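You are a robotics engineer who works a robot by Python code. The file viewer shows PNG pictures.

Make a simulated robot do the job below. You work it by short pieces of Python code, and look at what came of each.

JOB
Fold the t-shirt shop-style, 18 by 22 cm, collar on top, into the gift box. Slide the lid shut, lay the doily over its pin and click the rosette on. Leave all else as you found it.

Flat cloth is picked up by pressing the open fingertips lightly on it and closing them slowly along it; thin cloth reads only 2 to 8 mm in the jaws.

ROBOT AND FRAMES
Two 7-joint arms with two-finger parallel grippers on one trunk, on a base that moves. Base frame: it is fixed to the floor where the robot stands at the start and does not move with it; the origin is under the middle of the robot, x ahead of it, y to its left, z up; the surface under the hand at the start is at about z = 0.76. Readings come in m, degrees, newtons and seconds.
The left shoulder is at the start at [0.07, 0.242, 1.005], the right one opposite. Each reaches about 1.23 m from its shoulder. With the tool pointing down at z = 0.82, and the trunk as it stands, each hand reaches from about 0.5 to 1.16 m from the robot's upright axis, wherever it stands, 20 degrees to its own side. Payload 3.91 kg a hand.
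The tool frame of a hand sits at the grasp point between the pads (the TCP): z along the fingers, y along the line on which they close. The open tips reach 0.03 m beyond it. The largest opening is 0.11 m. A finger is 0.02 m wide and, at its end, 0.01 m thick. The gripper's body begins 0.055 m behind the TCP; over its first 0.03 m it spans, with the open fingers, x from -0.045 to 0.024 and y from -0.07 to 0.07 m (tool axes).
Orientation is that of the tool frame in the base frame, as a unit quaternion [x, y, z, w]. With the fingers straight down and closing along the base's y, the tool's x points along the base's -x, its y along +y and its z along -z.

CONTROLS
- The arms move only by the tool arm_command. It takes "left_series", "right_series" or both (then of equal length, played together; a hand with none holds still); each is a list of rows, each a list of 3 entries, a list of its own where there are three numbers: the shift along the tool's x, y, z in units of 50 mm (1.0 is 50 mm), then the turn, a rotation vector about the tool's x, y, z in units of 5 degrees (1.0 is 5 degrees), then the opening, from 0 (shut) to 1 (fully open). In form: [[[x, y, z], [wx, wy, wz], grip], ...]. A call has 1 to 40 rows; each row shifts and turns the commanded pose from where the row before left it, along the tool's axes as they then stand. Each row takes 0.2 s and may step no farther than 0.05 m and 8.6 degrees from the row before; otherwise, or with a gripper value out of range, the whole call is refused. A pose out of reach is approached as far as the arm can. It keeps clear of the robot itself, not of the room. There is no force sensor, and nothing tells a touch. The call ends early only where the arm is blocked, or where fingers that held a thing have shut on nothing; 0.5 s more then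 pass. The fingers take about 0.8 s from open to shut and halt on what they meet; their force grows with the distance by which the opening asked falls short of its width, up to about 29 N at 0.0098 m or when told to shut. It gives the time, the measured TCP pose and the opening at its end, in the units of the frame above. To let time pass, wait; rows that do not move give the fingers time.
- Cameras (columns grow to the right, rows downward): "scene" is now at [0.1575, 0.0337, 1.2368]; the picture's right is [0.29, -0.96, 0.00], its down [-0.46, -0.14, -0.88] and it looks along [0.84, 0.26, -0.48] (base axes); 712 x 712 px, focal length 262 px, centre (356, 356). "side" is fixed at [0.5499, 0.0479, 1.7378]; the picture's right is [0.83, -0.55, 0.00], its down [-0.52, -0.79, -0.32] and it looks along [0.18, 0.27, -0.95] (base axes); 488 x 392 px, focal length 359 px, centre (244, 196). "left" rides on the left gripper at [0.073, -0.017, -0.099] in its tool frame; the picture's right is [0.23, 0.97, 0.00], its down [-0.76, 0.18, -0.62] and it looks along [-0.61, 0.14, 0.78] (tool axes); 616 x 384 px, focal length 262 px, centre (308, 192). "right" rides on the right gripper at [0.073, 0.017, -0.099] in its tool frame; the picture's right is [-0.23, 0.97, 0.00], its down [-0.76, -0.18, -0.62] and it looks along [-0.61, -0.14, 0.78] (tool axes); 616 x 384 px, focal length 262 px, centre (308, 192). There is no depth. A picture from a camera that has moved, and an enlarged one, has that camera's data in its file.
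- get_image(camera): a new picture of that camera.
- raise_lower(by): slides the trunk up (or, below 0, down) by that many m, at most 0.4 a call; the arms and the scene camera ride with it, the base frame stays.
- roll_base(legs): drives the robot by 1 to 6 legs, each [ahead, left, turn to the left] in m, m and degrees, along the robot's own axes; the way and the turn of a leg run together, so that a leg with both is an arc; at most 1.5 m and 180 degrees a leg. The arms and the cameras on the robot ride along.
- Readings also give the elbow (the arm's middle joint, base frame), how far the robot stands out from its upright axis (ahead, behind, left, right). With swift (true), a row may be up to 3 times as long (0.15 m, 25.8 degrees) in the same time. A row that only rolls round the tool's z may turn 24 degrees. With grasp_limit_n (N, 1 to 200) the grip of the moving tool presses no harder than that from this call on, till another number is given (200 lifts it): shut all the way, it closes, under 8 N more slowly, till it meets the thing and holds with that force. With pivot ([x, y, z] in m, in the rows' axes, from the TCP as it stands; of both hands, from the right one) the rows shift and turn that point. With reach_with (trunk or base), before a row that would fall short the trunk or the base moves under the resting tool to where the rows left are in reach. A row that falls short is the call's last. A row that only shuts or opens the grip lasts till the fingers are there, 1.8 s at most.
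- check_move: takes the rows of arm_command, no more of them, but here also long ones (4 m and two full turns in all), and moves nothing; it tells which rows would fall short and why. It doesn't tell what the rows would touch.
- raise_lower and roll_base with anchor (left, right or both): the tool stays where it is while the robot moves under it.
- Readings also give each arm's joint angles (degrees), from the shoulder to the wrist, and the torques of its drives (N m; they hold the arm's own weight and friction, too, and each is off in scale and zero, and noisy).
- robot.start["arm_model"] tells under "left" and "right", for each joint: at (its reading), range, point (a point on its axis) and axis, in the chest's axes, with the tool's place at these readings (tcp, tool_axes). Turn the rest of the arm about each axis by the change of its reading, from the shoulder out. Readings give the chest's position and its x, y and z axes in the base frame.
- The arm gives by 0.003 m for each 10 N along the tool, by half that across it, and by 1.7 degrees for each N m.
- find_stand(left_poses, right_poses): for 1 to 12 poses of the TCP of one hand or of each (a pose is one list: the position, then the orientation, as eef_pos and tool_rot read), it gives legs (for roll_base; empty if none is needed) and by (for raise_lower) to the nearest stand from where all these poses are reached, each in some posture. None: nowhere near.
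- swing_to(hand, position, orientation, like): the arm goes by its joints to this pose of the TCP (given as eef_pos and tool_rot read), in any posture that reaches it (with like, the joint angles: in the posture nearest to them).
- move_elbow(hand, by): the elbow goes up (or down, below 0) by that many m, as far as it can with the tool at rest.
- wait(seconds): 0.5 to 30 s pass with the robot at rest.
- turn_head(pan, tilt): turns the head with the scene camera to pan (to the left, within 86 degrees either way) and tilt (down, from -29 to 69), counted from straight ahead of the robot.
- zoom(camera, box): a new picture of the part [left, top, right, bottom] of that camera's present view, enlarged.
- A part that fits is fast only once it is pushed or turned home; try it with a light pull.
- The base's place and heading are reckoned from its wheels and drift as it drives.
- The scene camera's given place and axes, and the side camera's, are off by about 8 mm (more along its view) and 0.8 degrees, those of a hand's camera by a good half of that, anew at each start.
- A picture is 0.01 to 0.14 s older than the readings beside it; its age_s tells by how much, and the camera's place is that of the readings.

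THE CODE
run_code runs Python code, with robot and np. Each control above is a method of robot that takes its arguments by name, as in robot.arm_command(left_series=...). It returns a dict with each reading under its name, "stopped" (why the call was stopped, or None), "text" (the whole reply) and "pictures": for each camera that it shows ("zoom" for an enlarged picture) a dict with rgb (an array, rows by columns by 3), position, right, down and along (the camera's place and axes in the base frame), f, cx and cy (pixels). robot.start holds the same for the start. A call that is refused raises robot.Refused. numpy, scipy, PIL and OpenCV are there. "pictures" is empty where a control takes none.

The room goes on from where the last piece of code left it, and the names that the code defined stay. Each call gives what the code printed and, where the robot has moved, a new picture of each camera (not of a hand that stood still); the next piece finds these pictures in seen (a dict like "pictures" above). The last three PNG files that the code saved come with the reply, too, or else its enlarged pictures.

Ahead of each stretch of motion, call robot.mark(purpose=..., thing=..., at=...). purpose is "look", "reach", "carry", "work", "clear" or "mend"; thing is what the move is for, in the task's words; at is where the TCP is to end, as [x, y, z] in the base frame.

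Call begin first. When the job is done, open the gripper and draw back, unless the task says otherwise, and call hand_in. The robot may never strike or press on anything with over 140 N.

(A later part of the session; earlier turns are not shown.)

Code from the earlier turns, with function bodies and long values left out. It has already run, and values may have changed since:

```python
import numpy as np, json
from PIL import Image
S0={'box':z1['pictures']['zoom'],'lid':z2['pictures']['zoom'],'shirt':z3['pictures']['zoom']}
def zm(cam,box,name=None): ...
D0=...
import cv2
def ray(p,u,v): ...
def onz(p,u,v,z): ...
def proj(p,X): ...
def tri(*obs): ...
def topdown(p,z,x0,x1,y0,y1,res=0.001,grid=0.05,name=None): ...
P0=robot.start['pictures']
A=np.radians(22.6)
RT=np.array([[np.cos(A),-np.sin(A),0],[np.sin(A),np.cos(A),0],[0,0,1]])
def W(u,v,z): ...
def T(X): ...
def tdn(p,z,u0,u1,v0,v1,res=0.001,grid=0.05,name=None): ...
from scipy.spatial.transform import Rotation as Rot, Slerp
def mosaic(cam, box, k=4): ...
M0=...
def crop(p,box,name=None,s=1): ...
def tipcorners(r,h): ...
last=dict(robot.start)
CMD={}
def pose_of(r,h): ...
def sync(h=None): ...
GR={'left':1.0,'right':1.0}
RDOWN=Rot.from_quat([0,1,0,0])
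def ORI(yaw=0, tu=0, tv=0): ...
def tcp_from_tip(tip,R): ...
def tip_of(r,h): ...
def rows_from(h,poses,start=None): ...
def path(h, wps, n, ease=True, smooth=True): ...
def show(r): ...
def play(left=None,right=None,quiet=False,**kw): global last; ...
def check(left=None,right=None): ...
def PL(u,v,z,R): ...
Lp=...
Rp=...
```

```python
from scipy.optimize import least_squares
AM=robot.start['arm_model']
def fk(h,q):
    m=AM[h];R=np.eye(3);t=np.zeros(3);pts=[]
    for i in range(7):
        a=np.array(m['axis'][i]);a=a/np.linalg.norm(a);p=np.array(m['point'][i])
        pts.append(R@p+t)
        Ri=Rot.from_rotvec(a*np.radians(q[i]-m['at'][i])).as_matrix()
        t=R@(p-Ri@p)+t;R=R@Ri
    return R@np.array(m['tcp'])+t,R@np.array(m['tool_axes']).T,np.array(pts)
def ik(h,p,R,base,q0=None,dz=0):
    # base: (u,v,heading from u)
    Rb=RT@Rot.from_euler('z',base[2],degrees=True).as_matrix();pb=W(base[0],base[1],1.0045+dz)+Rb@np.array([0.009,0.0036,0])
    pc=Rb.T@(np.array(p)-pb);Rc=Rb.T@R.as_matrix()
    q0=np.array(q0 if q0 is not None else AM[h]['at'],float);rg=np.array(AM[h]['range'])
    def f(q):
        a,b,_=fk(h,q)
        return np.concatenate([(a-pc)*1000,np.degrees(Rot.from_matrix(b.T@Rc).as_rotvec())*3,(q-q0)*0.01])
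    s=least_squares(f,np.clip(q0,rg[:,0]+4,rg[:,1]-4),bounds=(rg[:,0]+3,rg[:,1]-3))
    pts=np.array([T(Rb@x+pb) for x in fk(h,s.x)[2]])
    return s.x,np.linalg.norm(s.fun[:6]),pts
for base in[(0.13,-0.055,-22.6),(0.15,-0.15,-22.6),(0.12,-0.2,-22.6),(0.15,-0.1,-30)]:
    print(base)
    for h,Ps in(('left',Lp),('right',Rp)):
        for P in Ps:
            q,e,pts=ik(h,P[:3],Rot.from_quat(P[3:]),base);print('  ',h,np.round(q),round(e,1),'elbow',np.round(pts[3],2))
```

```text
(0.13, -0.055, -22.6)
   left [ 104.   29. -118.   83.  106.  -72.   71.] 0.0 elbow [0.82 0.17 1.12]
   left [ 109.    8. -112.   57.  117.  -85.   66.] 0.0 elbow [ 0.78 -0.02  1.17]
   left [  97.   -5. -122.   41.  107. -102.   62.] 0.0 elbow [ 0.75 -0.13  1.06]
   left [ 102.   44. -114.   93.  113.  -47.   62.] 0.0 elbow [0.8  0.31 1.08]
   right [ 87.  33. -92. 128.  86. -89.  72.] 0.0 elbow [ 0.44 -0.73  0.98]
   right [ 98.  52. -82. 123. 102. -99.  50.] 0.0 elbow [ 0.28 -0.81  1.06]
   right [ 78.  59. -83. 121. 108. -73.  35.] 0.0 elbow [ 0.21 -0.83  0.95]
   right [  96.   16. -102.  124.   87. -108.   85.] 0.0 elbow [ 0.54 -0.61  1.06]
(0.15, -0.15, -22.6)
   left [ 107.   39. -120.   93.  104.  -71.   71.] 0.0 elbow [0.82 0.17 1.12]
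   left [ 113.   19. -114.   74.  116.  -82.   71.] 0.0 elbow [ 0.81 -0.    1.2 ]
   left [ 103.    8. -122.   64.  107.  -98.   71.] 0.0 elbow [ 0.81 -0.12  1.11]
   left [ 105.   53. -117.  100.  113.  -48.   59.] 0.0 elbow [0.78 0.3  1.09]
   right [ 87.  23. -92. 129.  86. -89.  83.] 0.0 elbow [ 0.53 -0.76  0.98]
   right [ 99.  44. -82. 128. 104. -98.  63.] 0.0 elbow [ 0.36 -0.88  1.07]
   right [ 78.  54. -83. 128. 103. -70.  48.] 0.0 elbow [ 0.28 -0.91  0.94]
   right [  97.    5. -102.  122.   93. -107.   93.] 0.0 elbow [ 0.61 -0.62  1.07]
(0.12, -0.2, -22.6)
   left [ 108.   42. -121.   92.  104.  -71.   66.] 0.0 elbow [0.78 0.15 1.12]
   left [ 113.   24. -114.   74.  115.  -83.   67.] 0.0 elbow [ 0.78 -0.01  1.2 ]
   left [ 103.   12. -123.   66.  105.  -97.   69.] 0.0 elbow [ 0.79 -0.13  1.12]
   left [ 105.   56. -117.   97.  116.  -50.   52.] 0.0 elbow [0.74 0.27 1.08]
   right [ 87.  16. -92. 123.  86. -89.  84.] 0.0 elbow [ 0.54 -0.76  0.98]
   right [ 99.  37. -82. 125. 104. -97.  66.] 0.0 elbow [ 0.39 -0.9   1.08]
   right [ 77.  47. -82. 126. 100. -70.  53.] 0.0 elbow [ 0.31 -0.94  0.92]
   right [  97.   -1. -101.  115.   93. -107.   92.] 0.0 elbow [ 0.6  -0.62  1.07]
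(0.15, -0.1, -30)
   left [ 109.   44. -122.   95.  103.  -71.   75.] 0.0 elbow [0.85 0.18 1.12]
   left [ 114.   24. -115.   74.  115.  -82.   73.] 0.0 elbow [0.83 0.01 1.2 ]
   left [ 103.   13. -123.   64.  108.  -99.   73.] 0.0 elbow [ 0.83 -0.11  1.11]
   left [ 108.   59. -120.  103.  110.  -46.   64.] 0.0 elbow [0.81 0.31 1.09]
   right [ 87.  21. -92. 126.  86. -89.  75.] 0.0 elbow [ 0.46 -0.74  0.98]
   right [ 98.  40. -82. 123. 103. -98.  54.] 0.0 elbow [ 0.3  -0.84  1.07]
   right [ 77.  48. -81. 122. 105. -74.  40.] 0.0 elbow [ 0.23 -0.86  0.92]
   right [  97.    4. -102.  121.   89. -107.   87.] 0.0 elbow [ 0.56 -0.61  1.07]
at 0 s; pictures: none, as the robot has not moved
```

```python
def mark(p,t,at): robot.mark(purpose=p,thing=t,at=[float(x) for x in at])
mark('reach','t-shirt',W(0.622,-0.268,0.78))
last=robot.roll_base(legs=[[0.2,-0.07,0]]);sync();print(last['text'])
```

```text
time: 2.9
left_eef_pos: [0.7966, 0.3994, 0.9961]
left_tool_rot: [0.001, 1.0, 0.001, -0.002]
left_grip_width: 0.11
left_joint angles: [138.1, 76.5, -121.5, 119.2, 106.1, -98.5, 40.8]
left_joint torques: [15.78, -25.3, 16.33, -7.03, -0.13, -0.01, -0.16]
left_elbow: [0.391, 0.691, 1.109]
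right_eef_pos: [1.0904, -0.0447, 0.9701]
right_tool_rot: [0.0, 1.0, -0.001, -0.001]
right_grip_width: 0.11
right_joint angles: [98.8, 18.4, -85.8, 76.0, 96.2, -98.5, 58.4]
right_joint torques: [64.49, -4.53, 21.03, 2.49, 0.1, 0.87, -0.21]
right_elbow: [0.79, -0.449, 1.0889]
trunk travel left (down, up): [-0.45, 0.49]
robot x, y, heading: [0.2024, -0.0678, 0.1]
stands out: [0.95, 0.27, 0.86, 0.46]
chest position: [0.2116, -0.0669, 1.0045]
chest axes: [[1.0, 0.0001, -0.0094], [-0.0001, 1.0, -0.0035], [0.0094, 0.0035, 0.9999]]
head pan, tilt: [17.0, 28.0]
at 3 s; pictures: scene, right, left, side
```

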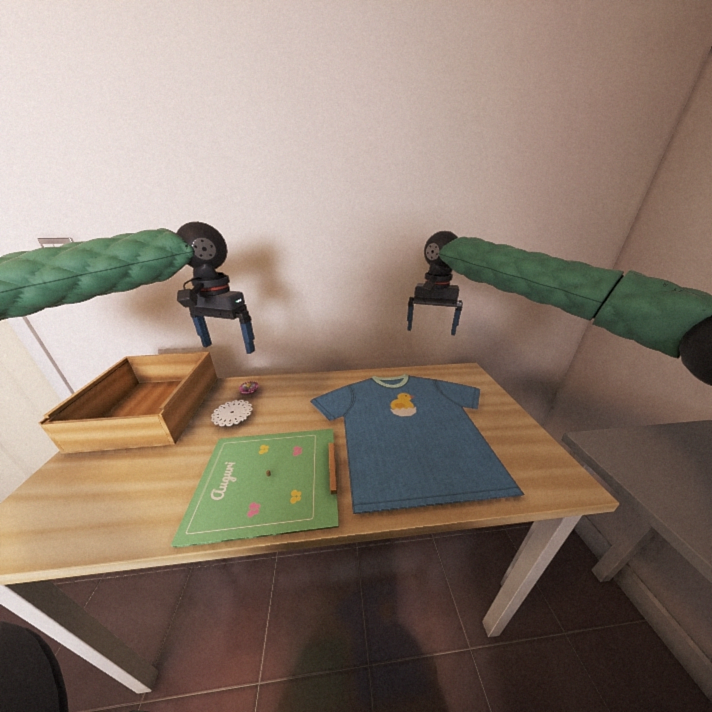

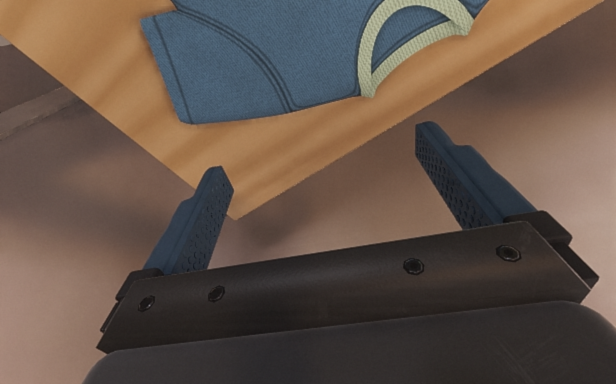

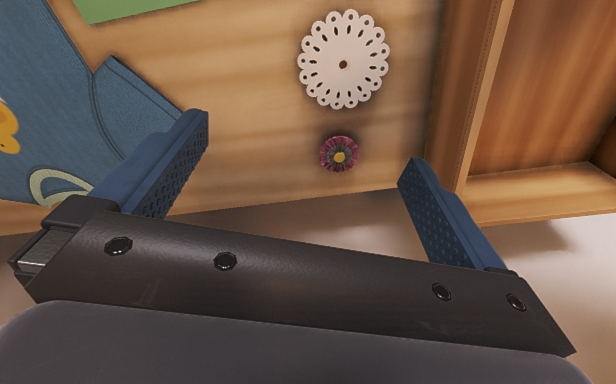

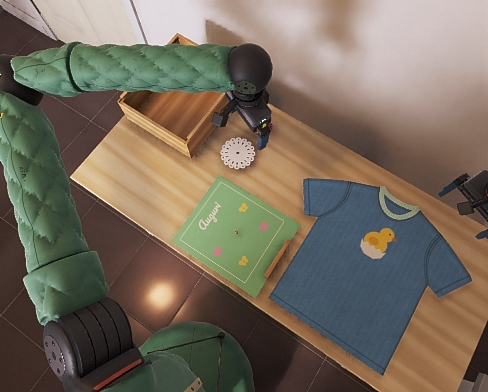

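```python
R1=dict(last)
M1={'scene':mosaic('scene',[30,340,540,560],4),'side':mosaic('side',[60,20,488,392],4),'left':mosaic('left',[0,0,616,260],3),'right':mosaic('right',[0,0,616,260],3)}
tdn(M1['side'],0.754,0.55,1.12,-0.68,0.2,res=0.0007,name='a');
tdn(M1['scene'],0.754,0.55,1.12,-0.68,0.2,res=0.0007,name='b');
tdn(M1['left'],0.754,0.55,1.12,-0.68,0.2,res=0.0007,name='c');
```

```text
at 3 s; pictures: a.png, b.png, c.png
```

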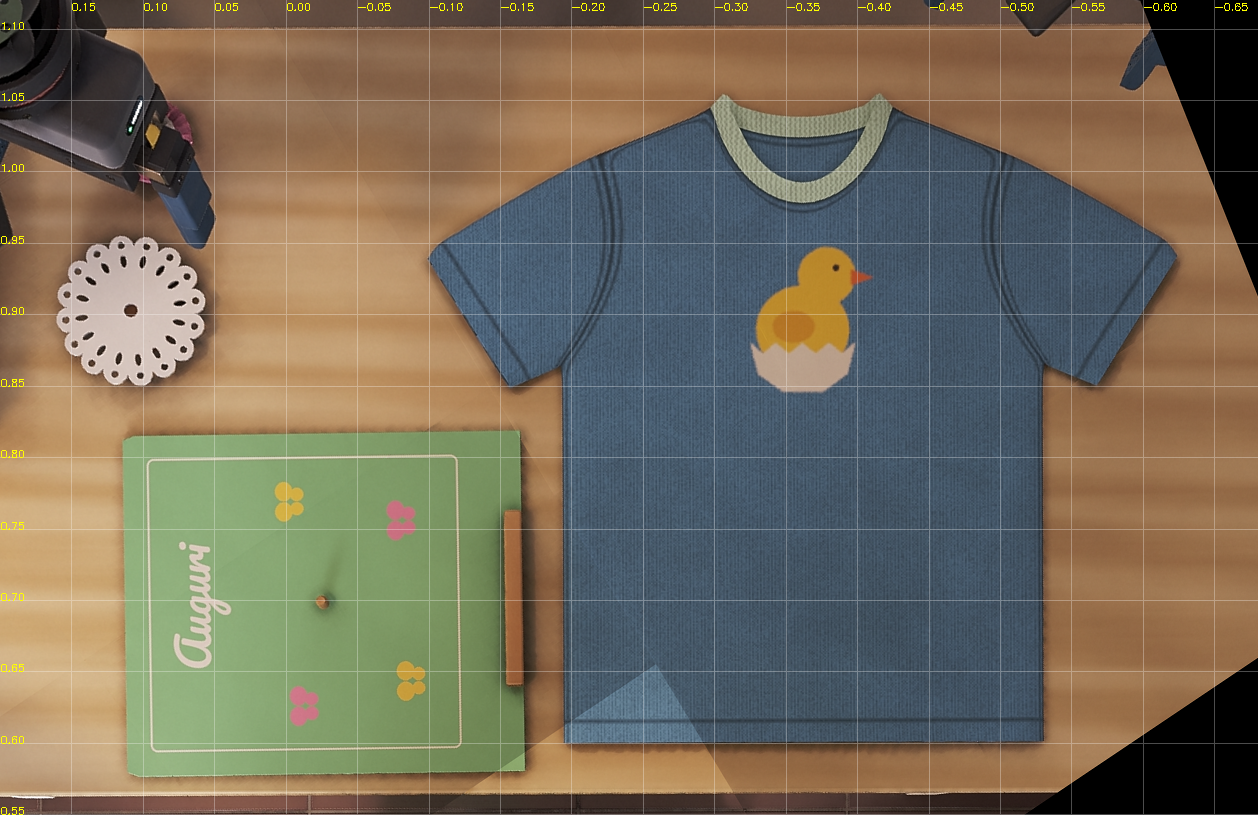

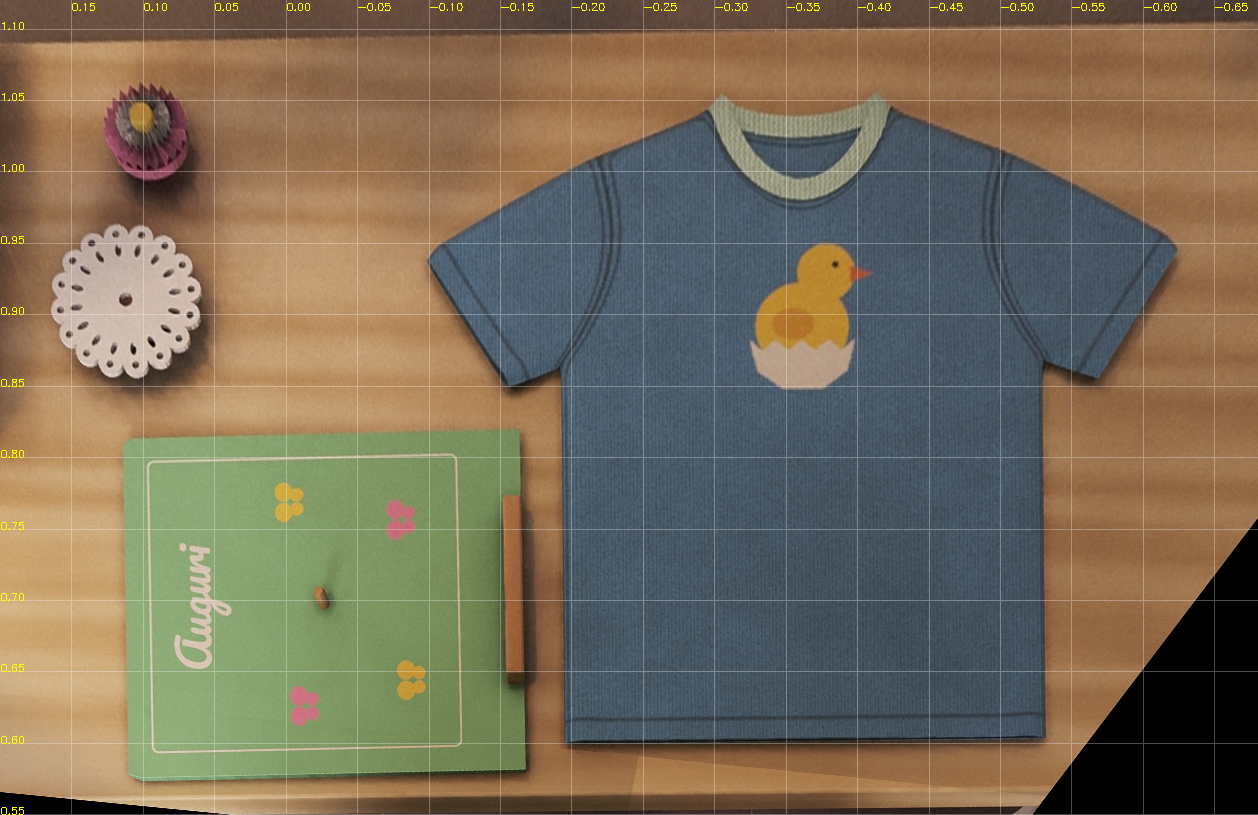

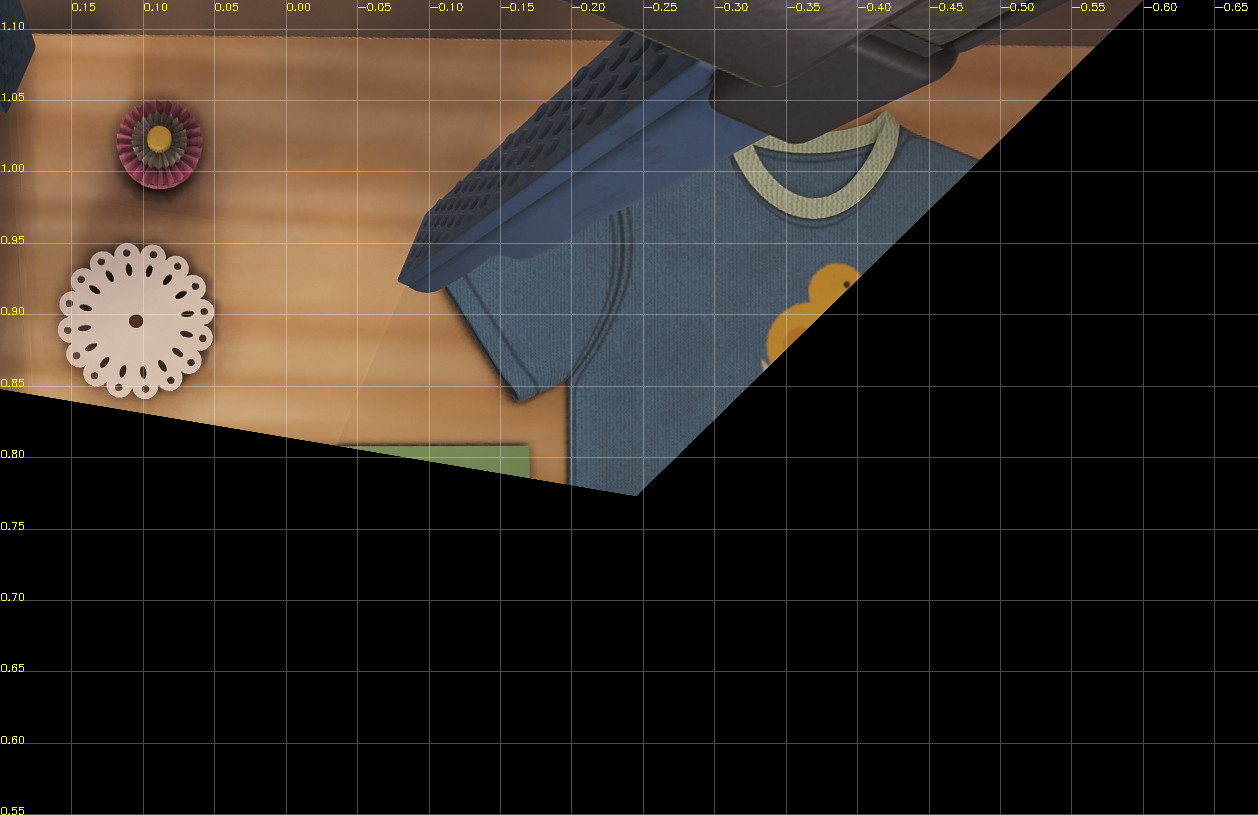

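```python
def TP(u,v,z,R): return tcp_from_tip(W(u,v,z),R)
VL=-0.268;US=1.006;UH=0.622
g=0.05/0.11
Lw=path('left',[(TP(US-0.01,VL+0.05,0.89,ORI()),ORI(),g),(TP(US,VL,0.815,ORI()),ORI(),g)],14)
Rw=path('right',[(TP(UH+0.04,VL-0.025,0.88,ORI()),ORI(),g),(TP(UH,VL,0.815,ORI()),ORI(),g)],14)
c=check(Lw,Rw);print({k:v for k,v in c.items() if k not in('text','pictures')})
```

```text
left_series max step 0.7499063207760825 2.7993294471019037
right_series max step 0.8561790493289915 2.618807094105151
every row is in reach
{'stopped': None, 'every row is in reach': ''}
at 3 s; pictures: scene, side
```

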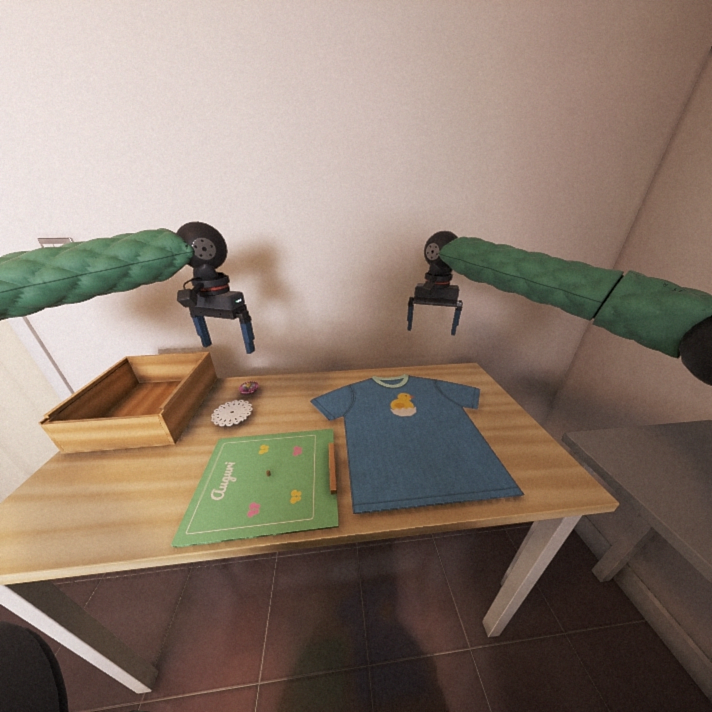

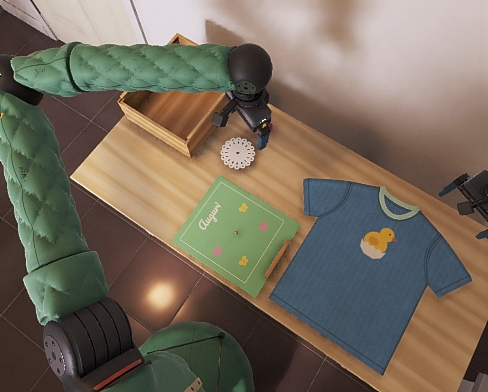

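```python
mark('reach','t-shirt',TP(US,VL,0.752,ORI()))
R2=play(Lw,Rw)
M2={'scene':mosaic('scene',[30,340,540,560],4),'left':mosaic('left',[0,0,616,260],3),'right':mosaic('right',[0,0,616,260],3)}
```

```text
left tip(u,v,z) [ 1.0047 -0.2681  0.8172] w 0.0498 err mm [-1.4 -0.2  2.2] deg 0.34 tq [31.63, -6.87, 16.67, -9.41, -0.04, 0.07, -0.18]
right tip(u,v,z) [ 0.6209 -0.268   0.8164] w 0.05 err mm [-1.1 -0.1  1.4] deg 0.26 tq [48.97, -1.98, 17.83, 4.68, -0.17, 0.68, -0.36]
t 6.7 stopped None
at 7 s; pictures: scene, right, left, side, 157_zoom.png, 158_zoom.png, 159_zoom.png
```

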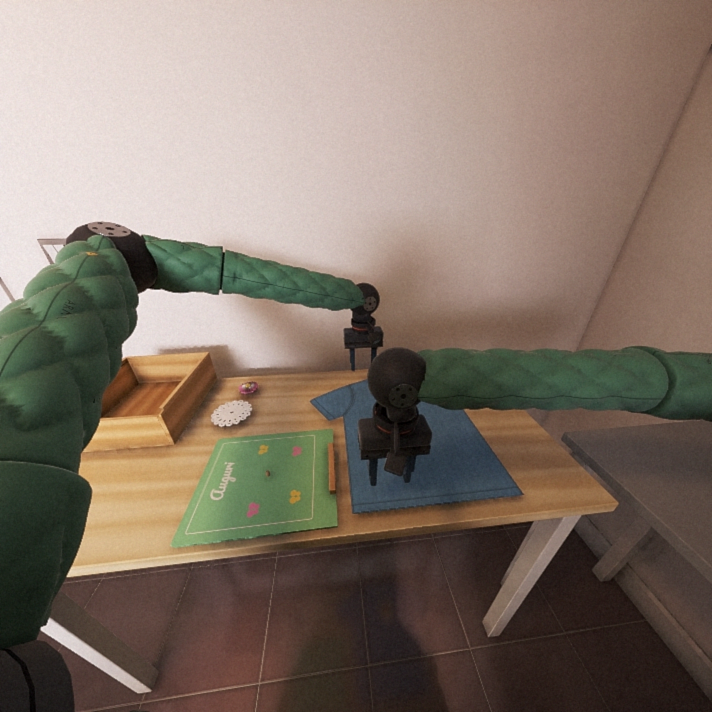

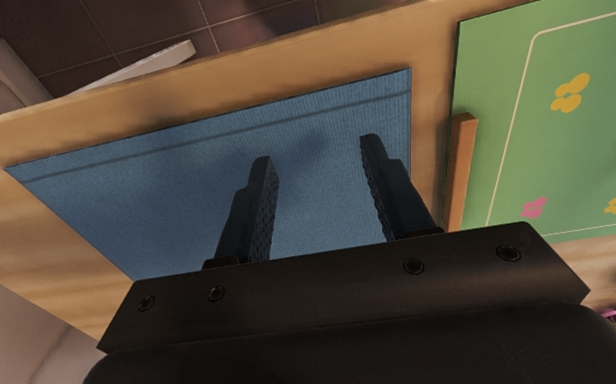

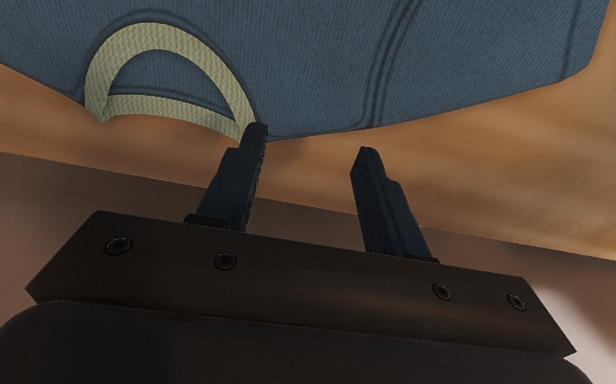

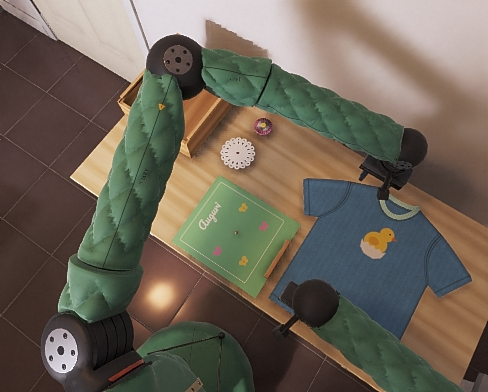

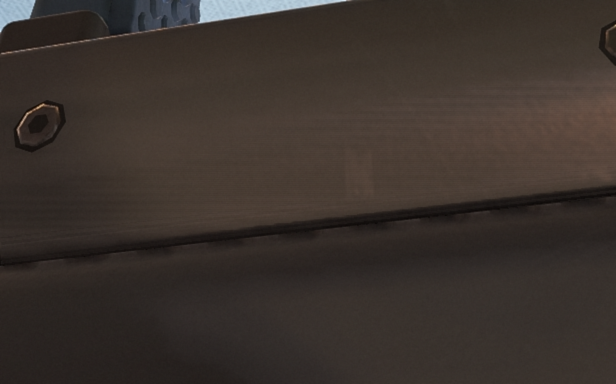

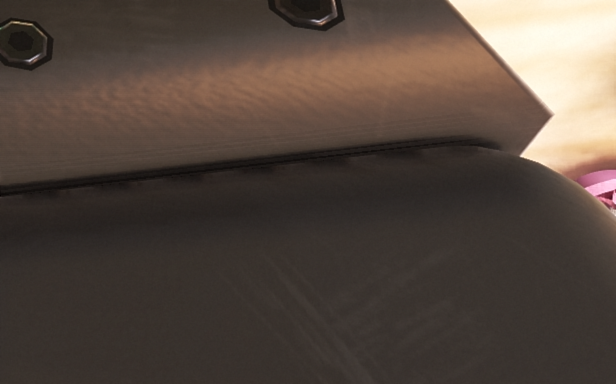

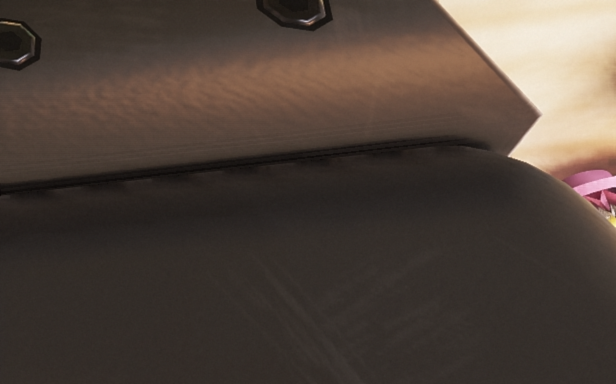

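```python
r=robot.get_image(camera='left');print(r.keys());print(r['text'])
def px2(c,r_): return (1.12-r_*0.0007,0.2-c*0.0007)
LM={}
for n,(c,r_) in dict(f1=(289,501),f2=(401,520),f3=(304,705),f4=(411,680),c1=(149,461),c2=(456,456),c3=(153,750),c4=(460,746),t1=(195,555),t2=(195,650)).items(): LM['lid_'+n]=W(*px2(c,r_),0.754)
for n,(c,r_) in dict(eye=(836,267),s1=(755,347),s2=(852,346),s3=(782,388),cf=(802,192),ct1=(724,105),ct2=(879,105),sl1=(436,255),sl2=(518,381),sl3=(1170,254),sl4=(1090,380),ap1=(563,365),ap2=(1042,365),h1=(569,735),h2=(1039,735),ss1=(603,162),ss2=(1003,162)).items(): LM['sh_'+n]=W(*px2(c,r_),0.754)
LM['doily']=W(0.893,0.104,0.769)
def patch(p,X,half,res):
    k=np.arange(-half,half+res/2,res)
    a,b=np.meshgrid(-k,-k,indexing='ij')
    Pp=X+(np.stack([a,b,0*a],-1)@RT.T)
    uv=proj(p,Pp).astype(np.float32)
    if ((Pp-p['position'])@p['along']).min()<0.02: return None
    c=proj(p,X);H,Wd=p['rgb'].shape[:2]
    if not(15<c[0]<Wd-15 and 15<c[1]<H-15): return None
    im=cv2.remap(p['rgb'],uv[...,0]-0.5,uv[...,1]-0.5,cv2.INTER_LINEAR,borderMode=cv2.BORDER_REPLICATE).astype(np.float32)
    im=np.log(im+10)
    return cv2.GaussianBlur(im,(0,0),1.5)-cv2.GaussianBlur(im,(0,0),8)
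def match(ref,p,X,half=0.014,srch=0.014,res=0.0004,Xp=None):
    Xp=X if Xp is None else Xp
    a=patch(ref,X,half,res);b=patch(p,Xp,half+srch,res)
    if a is None or b is None: return None
    s=cv2.matchTemplate(b,a,cv2.TM_CCOEFF_NORMED);j,i=np.unravel_index(s.argmax(),s.shape)
    if min(j,i)==0 or j==s.shape[0]-1 or i==s.shape[1]-1: return None
    dj=0.5*(s[j-1,i]-s[j+1,i])/(s[j-1,i]-2*s[j,i]+s[j+1,i]);di=0.5*(s[j,i-1]-s[j,i+1])/(s[j,i-1]-2*s[j,i]+s[j,i+1])
    c=(s.shape[0]-1)/2
    return proj(p,Xp+RT@np.array([-(j+dj-c)*res,-(i+di-c)*res,0])),s[j,i]
VIEWS=[('scene',0,M0['scene']),('left',0,M0['left']),('right',0,M0['right']),('side',0,M1['side']),('scene',1,M1['scene']),('left',1,M1['left']),('right',1,M1['right']),('left',1,M2['left']),('right',1,M2['right'])]
OBS=[]
for n,X in LM.items():
    s=''
    for k,(cam,st,p) in enumerate(VIEWS):
        m=match(M1['side'],p,X)
        if m and m[1]>0.72: OBS.append((n,k,m[0]));s+=f' {k}:{m[1]:.2f}'
    print(n,s)
Image.fromarray(np.vstack([M2['left']['rgb'][250:700,600:1400],M2['right']['rgb'][250:700,600:1400]]).clip(0,127)*2).save('a.png')
```

```text
dict_keys(['stopped', 'text', 'taken', 'pictures'])
taken
lid_f1  0:0.95 1:0.93 3:0.97 4:0.96
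lid_f2  0:0.96 1:0.94 3:0.97 4:0.96 8:0.95
lid_f3  0:0.96 3:0.97 4:0.97
lid_f4  0:0.96 1:0.94 3:0.97 4:0.95 8:0.92
lid_c1  0:0.95 1:0.98 3:0.98 4:0.95
lid_c2  0:0.95 1:0.98 3:0.99 4:0.96
lid_c3  0:0.97 3:0.99 4:0.97
lid_c4  0:0.94 3:0.99 4:0.94 8:0.97
lid_t1  0:0.98 1:0.98 3:0.99 4:0.98
lid_t2  0:0.98 1:0.96 3:0.99 4:0.98
sh_eye  0:0.86 2:0.87 3:0.91 4:0.87
sh_s1  0:0.98 1:0.99 2:0.98 3:1.00 4:0.98
sh_s2  0:0.97 2:0.98 3:0.99 4:0.97
sh_s3  0:0.96 2:0.97 3:0.98 4:0.96
sh_cf  0:0.84 2:0.97 3:0.99 4:0.89 5:0.97 7:0.95
sh_ct1  0:0.80 2:0.96 3:0.99 4:0.88 6:0.85
sh_ct2  0:0.81 2:0.96 3:0.99 4:0.87 6:0.96 7:0.89
sh_sl1  2:0.90 3:0.97 4:0.74 7:0.83
sh_sl2  3:0.98 4:0.80
sh_sl3  3:0.97 4:0.81 6:0.86
sh_sl4  2:0.78 3:0.98 4:0.79 6:0.82
sh_ap1  0:0.79 2:0.91 3:0.99 4:0.83
sh_ap2  3:0.99 4:0.77
sh_h1  3:0.99 4:0.78 8:0.86
sh_h2  3:0.99 4:0.73 8:0.79
sh_ss1  0:0.83 3:0.99 4:0.86 7:0.94
sh_ss2  0:0.85 2:0.96 3:0.99 4:0.88 6:0.95
doily  0:0.96 1:0.97 3:1.00 4:0.90 5:0.98
at 7 s; pictures: a.png
```

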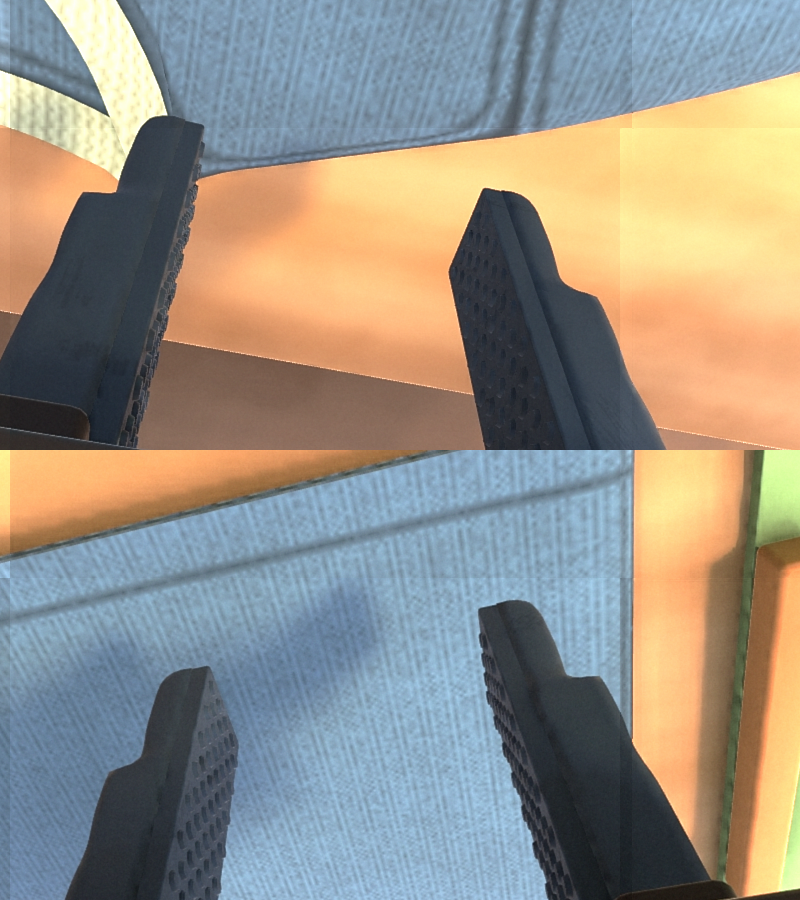

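```python
def camR(p):
    R=np.array([p['right'],p['down'],p['along']],float).T
    U,_,V=np.linalg.svd(R);return U@V
CT={}
for h in('left','right'):
    ts=[];Rs=[]
    for r,pp in((robot.start,P0[h]),(R1,R1['pictures'][h] if h in R1['pictures'] else M1[h]),(R2,R2['pictures'][h] if h in R2['pictures'] else M2[h])):
        p,R=pose_of(r,h);ts.append(R.inv().apply(np.array(pp['position'])-p));Rs.append(R.inv()*Rot.from_matrix(camR(pp)))
    print(h,np.array(ts),[np.round(x.as_rotvec(degrees=True),2) for x in Rs])
    CT[h]=(np.mean(ts[:2],0),Rot.concatenate(Rs[:2]).mean().as_matrix())
def tool_from_pic(p,h):
    Rt=camR(p)@CT[h][1].T;return np.array(p['position'])-Rt@CT[h][0],Rot.from_matrix(Rt)
for h in('left','right'):
    p,R=tool_from_pic(M2[h],h);print(h,'settled',T(p+R.apply([0,0,0.03])))
FO=[]
def addF(h,p,w,off,lst):
    for sy,sx,u,v in lst: FO.append((h,(np.array([u+off[0],v+off[1]])-[p['cx'],p['cy']])/p['f'],sx,sy,w))
addF('left',M0['left'],0.11,(650,350),[(1,1,998,278),(1,-1,935,385),(-1,1,184,97),(-1,-1,184,230)])
addF('right',M0['right'],0.11,(650,350),[(1,1,1013,147),(1,-1,1009,271),(-1,1,236,312),(-1,-1,288,409)])
addF('left',M2['left'],0.0498,(600,250),[(1,1,484,187),(1,-1,448,271),(-1,1,204,124)])
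addF('right',M2['right'],0.05,(600,250),[(1,1,478,158),(-1,1,209,216),(-1,-1,239,296)])
CAMS=['scene','side','left','right']
def corr(p,c6,s3=None):
    R=camR(p);pos=np.array(p['position'],float)+R@c6[:3];R=R@Rot.from_rotvec(c6[3:]).as_matrix()
    if s3 is not None:
        Z=Rot.from_euler('z',s3[2]).as_matrix();pos=Z@pos+[s3[0],s3[1],0];R=Z@R
    q=dict(p);q.update(position=pos,right=R[:,0],down=R[:,1],along=R[:,2]);return q
def BA(ref=1,verbose=True):
    names=[n for n in LM if sum(o[0]==n for o in OBS)>=2];ns=max(v[1] for v in VIEWS)+1;nv=len(VIEWS)
    def un(x):
        return x[:24].reshape(4,6),x[24:24+3*ns].reshape(ns,3),x[24+3*ns:29+3*ns],x[29+3*ns:29+3*ns+6*nv].reshape(nv,6),x[29+3*ns+6*nv:].reshape(-1,3)
    def res(x,det=False):
        C,S,E,V,X=un(x);r=[]
        ps=[corr(p,C[CAMS.index(cam)]+V[k],None if cam=='side' else S[st]) for k,(cam,st,p) in enumerate(VIEWS)]
        for n,k,uv in OBS:
            if n in names:
                e=(proj(ps[k],X[names.index(n)])-uv)/ps[k]['f']/(0.0006 if n.startswith('lid') else 0.0015);r+=list(e)
                if det and np.abs(e).max()>2.5: print('out',n,k,e)
        for h,xy,sx,sy,w in FO:
            c=C[CAMS.index(h)];t,R=CT[h];t=t+R@c[:3];R=R@Rot.from_rotvec(c[3:]).as_matrix()
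            d=R.T@(np.array([sx*(0.01+E[0]),sy*(w/2+E[1]),0.03+E[2]])-t);e=(d[:2]/d[2]-xy)/0.002;r+=list(e)
            if det and np.abs(e).max()>1.5: print('finger',h,e)
        for i,cam in enumerate(CAMS):
            k=1 if i<2 else 0.6;r+=list(C[i,:3]/(0.005*k))+list(C[i,3:]/(np.radians(0.5)*k))
        for s in range(ns): r+=list(S[s]/([1e-5,1e-5,1e-5] if s==ref else [0.006,0.006,0.01]))
        for k,(cam,st,p) in enumerate(VIEWS): r+=list(V[k]/([1e-5]*6 if cam=='side' else [0.0005]*3+[0.001]*3))
        r+=[E[0]/0.001,E[1]/0.001,E[2]/0.0007]
        for i,n in enumerate(names):
            if n.startswith('lid_'): r.append((X[i,2]-E[3])/0.0001)
            if n[:4] in('sh_e','sh_s') and n[:5] not in('sh_sl','sh_ss'): r.append((X[i,2]-E[4])/0.0003)
        return np.array(r)
    x0=np.concatenate([np.zeros(24+3*ns),[0,0,0,0.754,0.754],np.zeros(6*nv),np.array([LM[n] for n in names]).ravel()])
    s=least_squares(res,x0,loss='soft_l1',x_scale=0.001,max_nfev=40);C,S,E,V,X=un(s.x);res(s.x,verbose)
    cov=np.linalg.inv(s.jac.T@s.jac);sd=np.sqrt(np.diag(cov))
    for i,c in enumerate(CAMS): print(c,np.round(C[i,:3]*1000,1),np.round(np.degrees(C[i,3:]),2),'sd',np.round(sd[6*i:6*i+3]*1000,1))
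    print('stands',S,'E',E,sd[24+3*ns:29+3*ns],'cost',s.cost,len(s.fun))
    return dict(zip(CAMS,C)),S,dict(zip(names,X))
CAL,STD,LX=BA()
for n,X in LX.items(): print(n,T(X))
```

```text
left [[ 0.0742 -0.0178 -0.0992]
 [ 0.0743 -0.0176 -0.0991]
 [ 0.0744 -0.0177 -0.0992]] [array([-32.58, -25.74,  73.77]), array([-32.57, -25.78,  73.74]), array([-32.62, -25.77,  73.74])]
right [[ 0.0729  0.0165 -0.0989]
 [ 0.0731  0.0167 -0.0988]
 [ 0.0732  0.0167 -0.0989]] [array([-27.48, -34.39,  98.85]), array([-27.47, -34.47,  98.82]), array([-27.45, -34.48,  98.83])]
left settled [ 1.0046 -0.2679  0.8173]
right settled [ 0.6208 -0.268   0.8165]
finger right [-0.1395  1.6444]
scene [ 3.5 -2.8 -1.4] [0.09 0.12 0.4 ] sd [1.4 1.6 1.1]
side [ 2.4  0.2 -0.2] [-0.1   0.01  0.1 ] sd [3.3 3.8 1.7]
left [-1.7  0.   3.8] [-0.61  0.07 -0.59] sd [0.3 0.6 1. ]
right [-5.  -3.1 -4.5] [ 0.15 -0.03  0.13] sd [0.4 0.6 1. ]
stands [[ 0.0031 -0.0006  0.0001]
 [-0.      0.      0.    ]] E [-0.0003  0.0005  0.0003  0.7633  0.7624] [0.0001 0.0003 0.0007 0.0012 0.0014] cost 13.812737552620609 355
lid_f1 [ 0.7668 -0.0072  0.7633]
lid_f2 [ 0.7535 -0.0848  0.7633]
lid_f3 [ 0.6253 -0.0173  0.7633]
lid_f4 [ 0.6426 -0.0916  0.7633]
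lid_c1 [0.7946 0.0899 0.7633]
lid_c2 [ 0.7979 -0.123   0.7633]
lid_c3 [0.5942 0.0875 0.7633]
lid_c4 [ 0.5968 -0.1254  0.7633]
lid_t1 [0.7295 0.0582 0.7633]
lid_t2 [0.6636 0.0582 0.7633]
sh_eye [ 0.9291 -0.3868  0.7624]
sh_s1 [ 0.8733 -0.3304  0.7624]
sh_s2 [ 0.874  -0.3978  0.7624]
sh_s3 [ 0.845  -0.3492  0.7624]
sh_cf [ 0.9803 -0.363   0.763 ]
sh_ct1 [ 1.0409 -0.3092  0.7619]
sh_ct2 [ 1.041  -0.4169  0.7615]
sh_sl1 [ 0.9368 -0.1096  0.7629]
sh_sl2 [ 0.8503 -0.1664  0.762 ]
sh_sl3 [ 0.9369 -0.6185  0.7626]
sh_sl4 [ 0.8497 -0.5634  0.7632]
sh_ap1 [ 0.8622 -0.1971  0.7604]
sh_ap2 [ 0.861  -0.5305  0.761 ]
sh_h1 [ 0.605  -0.2013  0.7616]
sh_h2 [ 0.6045 -0.5271  0.762 ]
sh_ss1 [ 1.0016 -0.225   0.7622]
sh_ss2 [ 1.0018 -0.5033  0.7608]
doily [0.891  0.099  0.7742]
at 7 s; pictures: none, as the robot has not moved
```

```python
VL=-0.269
def cp(p,cam): return corr(p,CAL[cam])
def both(lw,rw,n,**kw): return play(path('left',lw,n),path('right',rw,n),**kw)
O=ORI()
r=both([(TP(US+0.001,VL,0.765,O),O,g)],[(TP(UH+0.001,VL,0.7655,O),O,g)],5)
r=both([(TP(US+0.001,VL,0.7595,O),O,g)],[(TP(UH+0.001,VL,0.760,O),O,g)],2)
```

```text
left tip(u,v,z) [ 1.0057 -0.2692  0.7671] w 0.0498 err mm [-1.4 -0.2  2.1] deg 0.34 tq [31.7, -6.69, 16.6, -8.07, -0.13, 0.18, -0.11]
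right tip(u,v,z) [ 0.6215 -0.2693  0.7663] w 0.05 err mm [-1.6 -0.4  0.8] deg 0.26 tq [48.59, -2.79, 21.3, 5.13, 0.2, 0.78, -0.13]
t 8.2 stopped None
left tip(u,v,z) [ 1.006  -0.2692  0.7624] w 0.0498 err mm [-1.2 -0.2  2.9] deg 0.43 tq [31.19, -6.15, 15.89, -8.23, -0.08, 0.09, -0.15]
right tip(u,v,z) [ 0.6213 -0.2692  0.7628] w 0.05 err mm [-1.8 -0.3  2.8] deg 0.26 tq [47.28, -2.9, 17.18, 5.22, 0.02, 0.89, -0.24]
t 8.9 stopped None
at 9 s; pictures: scene, right, left, side
```

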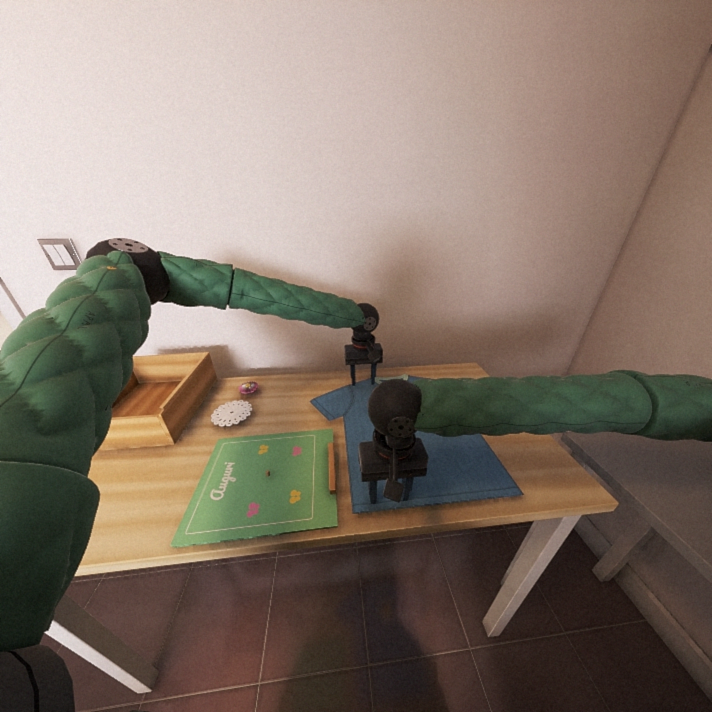

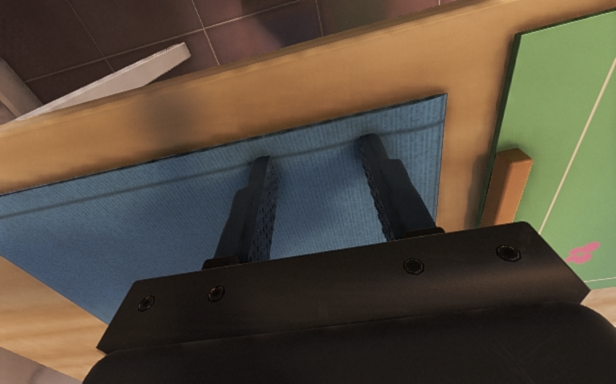

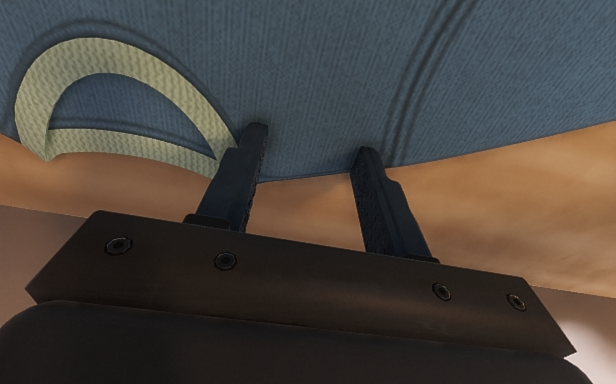

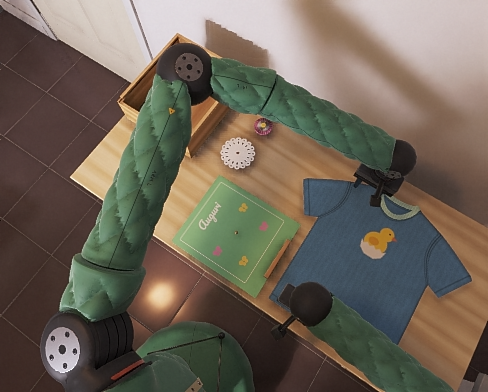

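```python
def settled():
    out={}
    for h in('left','right'):
        p=robot.get_image(camera=h)['pictures'][h];q,R=tool_from_pic(p,h);out[h]=T(q+R.apply([0,0,0.03]));print(h,'tip',out[h],'err',np.round(T(q-CMD[h][0])*1000,1))
    return out
settled()
zm('left',[220,90,420,215],'a');zm('right',[220,90,420,215],'b');zm('scene',[350,465,430,525],'c');
```

```text
left tip [ 1.0058 -0.2689  0.7626] err [-1.4  0.   3.1]
right tip [ 0.6211 -0.2691  0.7629] err [-1.9 -0.2  2.9]
at 9 s; pictures: a.png, b.png, c.png
```

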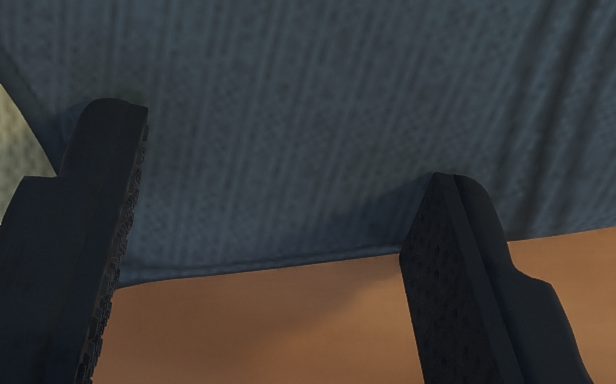

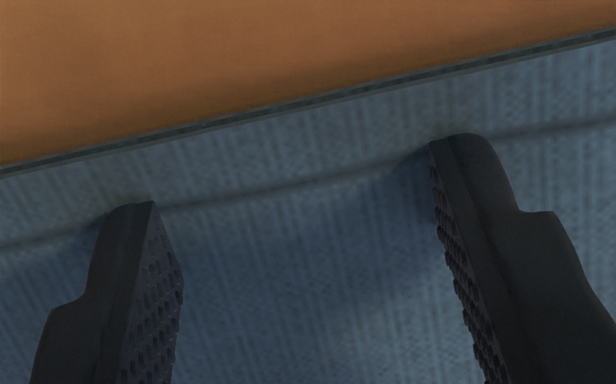

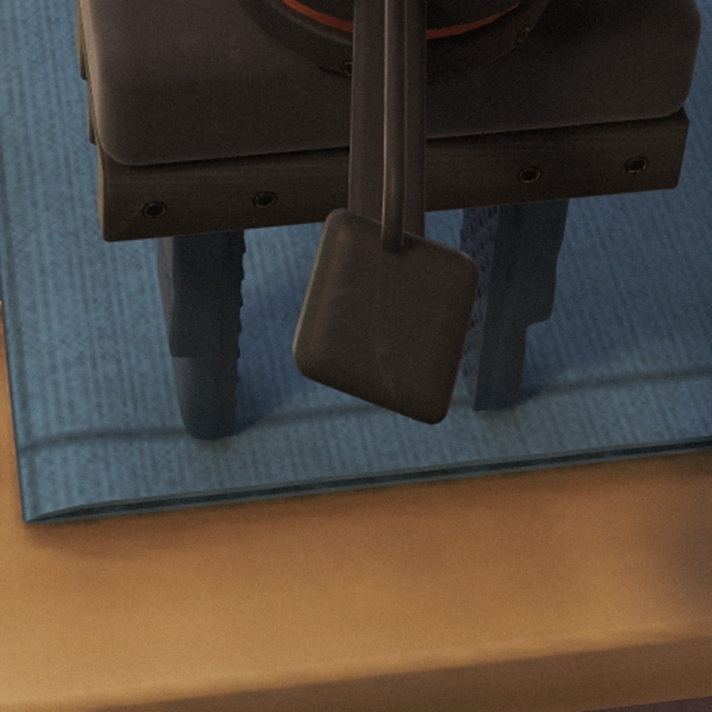

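```python
mark('work','t-shirt',TP(US,VL,0.762,O))
def close_rows(h,p,R,n,g1=0.0):
    p0=CMD[h][0];g0=GR[h]
    return [(p0+(p-p0)*min(1,(i+1)/2),R,g0+(g1-g0)*(i+1)/n) for i in range(n)]
r=play(close_rows('left',TP(US+0.001,VL,0.7588,O),O,11),close_rows('right',CMD['right'][0],O,11))
zm('left',[220,90,420,215],'a');zm('right',[220,90,420,215],'b');zm('scene',[350,465,430,525],'c');
```

```text
left tip(u,v,z) [ 1.0057 -0.2692  0.7622] w 0.0036 err mm [-1.2 -0.2  3.4] deg 0.2 tq [31.0, -5.38, 14.99, -7.65, -0.17, 0.2, -0.1]
right tip(u,v,z) [ 0.6218 -0.2691  0.7628] w 0.0065 err mm [-1.2 -0.1  2.8] deg 0.11 tq [46.88, -5.01, 17.77, 5.52, -0.03, 0.69, -0.27]
t 33.5 stopped None
at 34 s; pictures: scene, right, left, side, a.png, b.png, c.png
```

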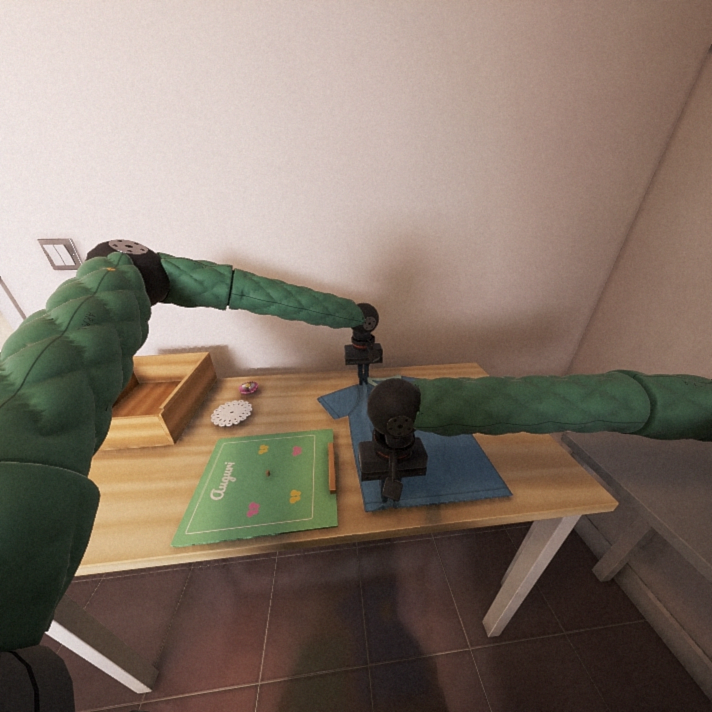

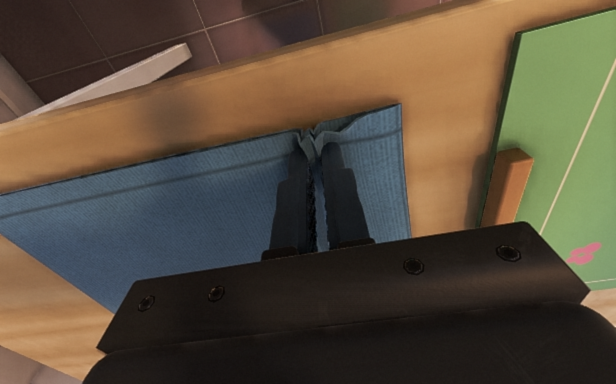

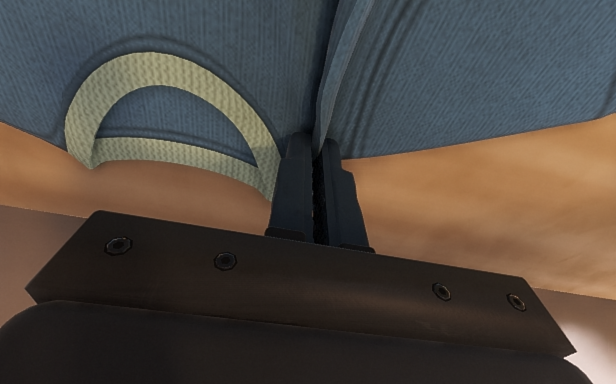

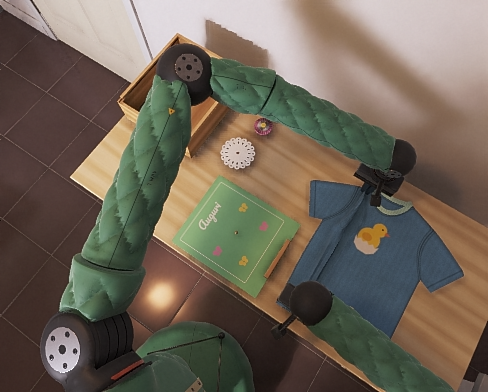

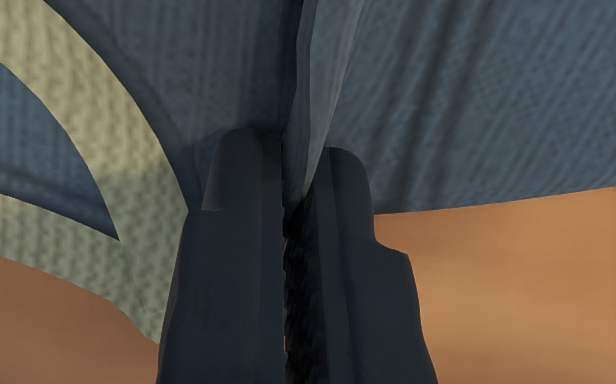

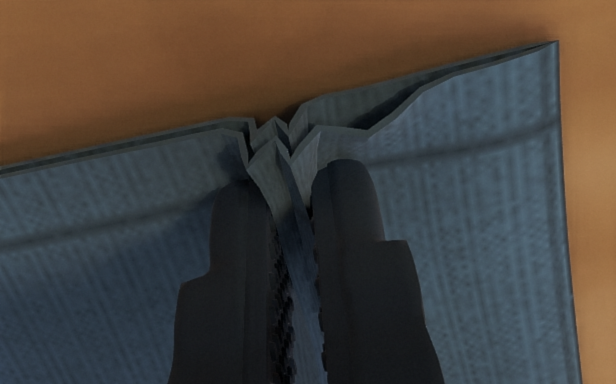

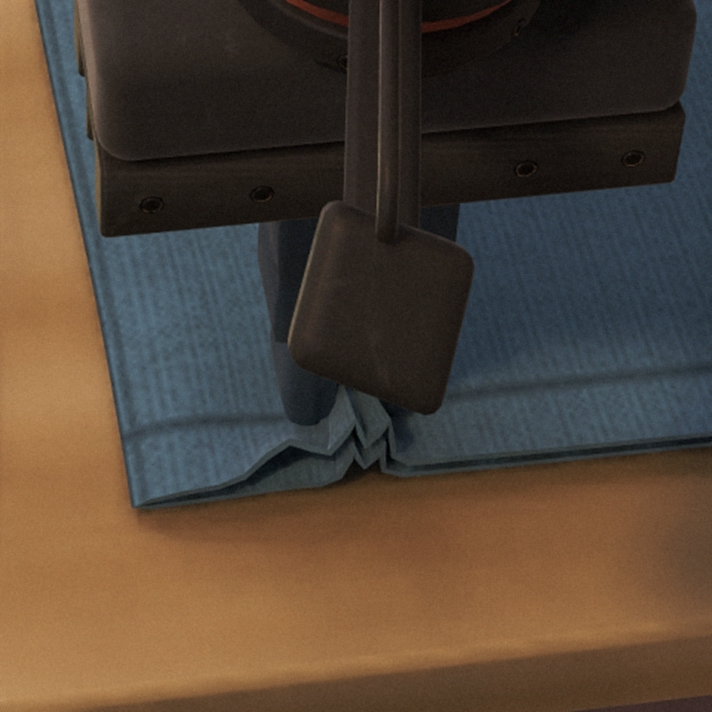

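```python
mark('work','t-shirt',TP(US,VL-0.15,0.92,O))
def two(uL,uR,wps):
    return [(TP(uL,w[0],w[1],w[2]),w[2],w[3])+tuple(w[4:]) for w in wps],[(TP(uR,w[0],w[1],w[2]),w[2],w[3])+tuple(w[4:]) for w in wps]
lw,rw=two(US+0.002,UH,[(VL-0.012,0.785,O,0),(VL-0.065,0.85,O,0),(VL-0.15,0.922,O,0)])
r=both(lw,rw,12)
zm('scene',[300,300,540,540],'a');zm('side',[280,150,488,380],'b');
```

```text
left tip(u,v,z) [ 1.0061 -0.419   0.9243] w 0.0036 err mm [-1.9 -0.   2.3] deg 0.11 tq [34.92, -2.37, 15.9, -12.35, -0.19, 0.2, -0.18]
right tip(u,v,z) [ 0.6203 -0.4192  0.9224] w 0.0065 err mm [-1.7 -0.2  0.4] deg 0.11 tq [44.51, -5.19, 17.41, 2.69, 0.1, 0.94, -0.54]
t 37.1 stopped None
at 38 s; pictures: scene, right, left, side, a.png, b.png
```

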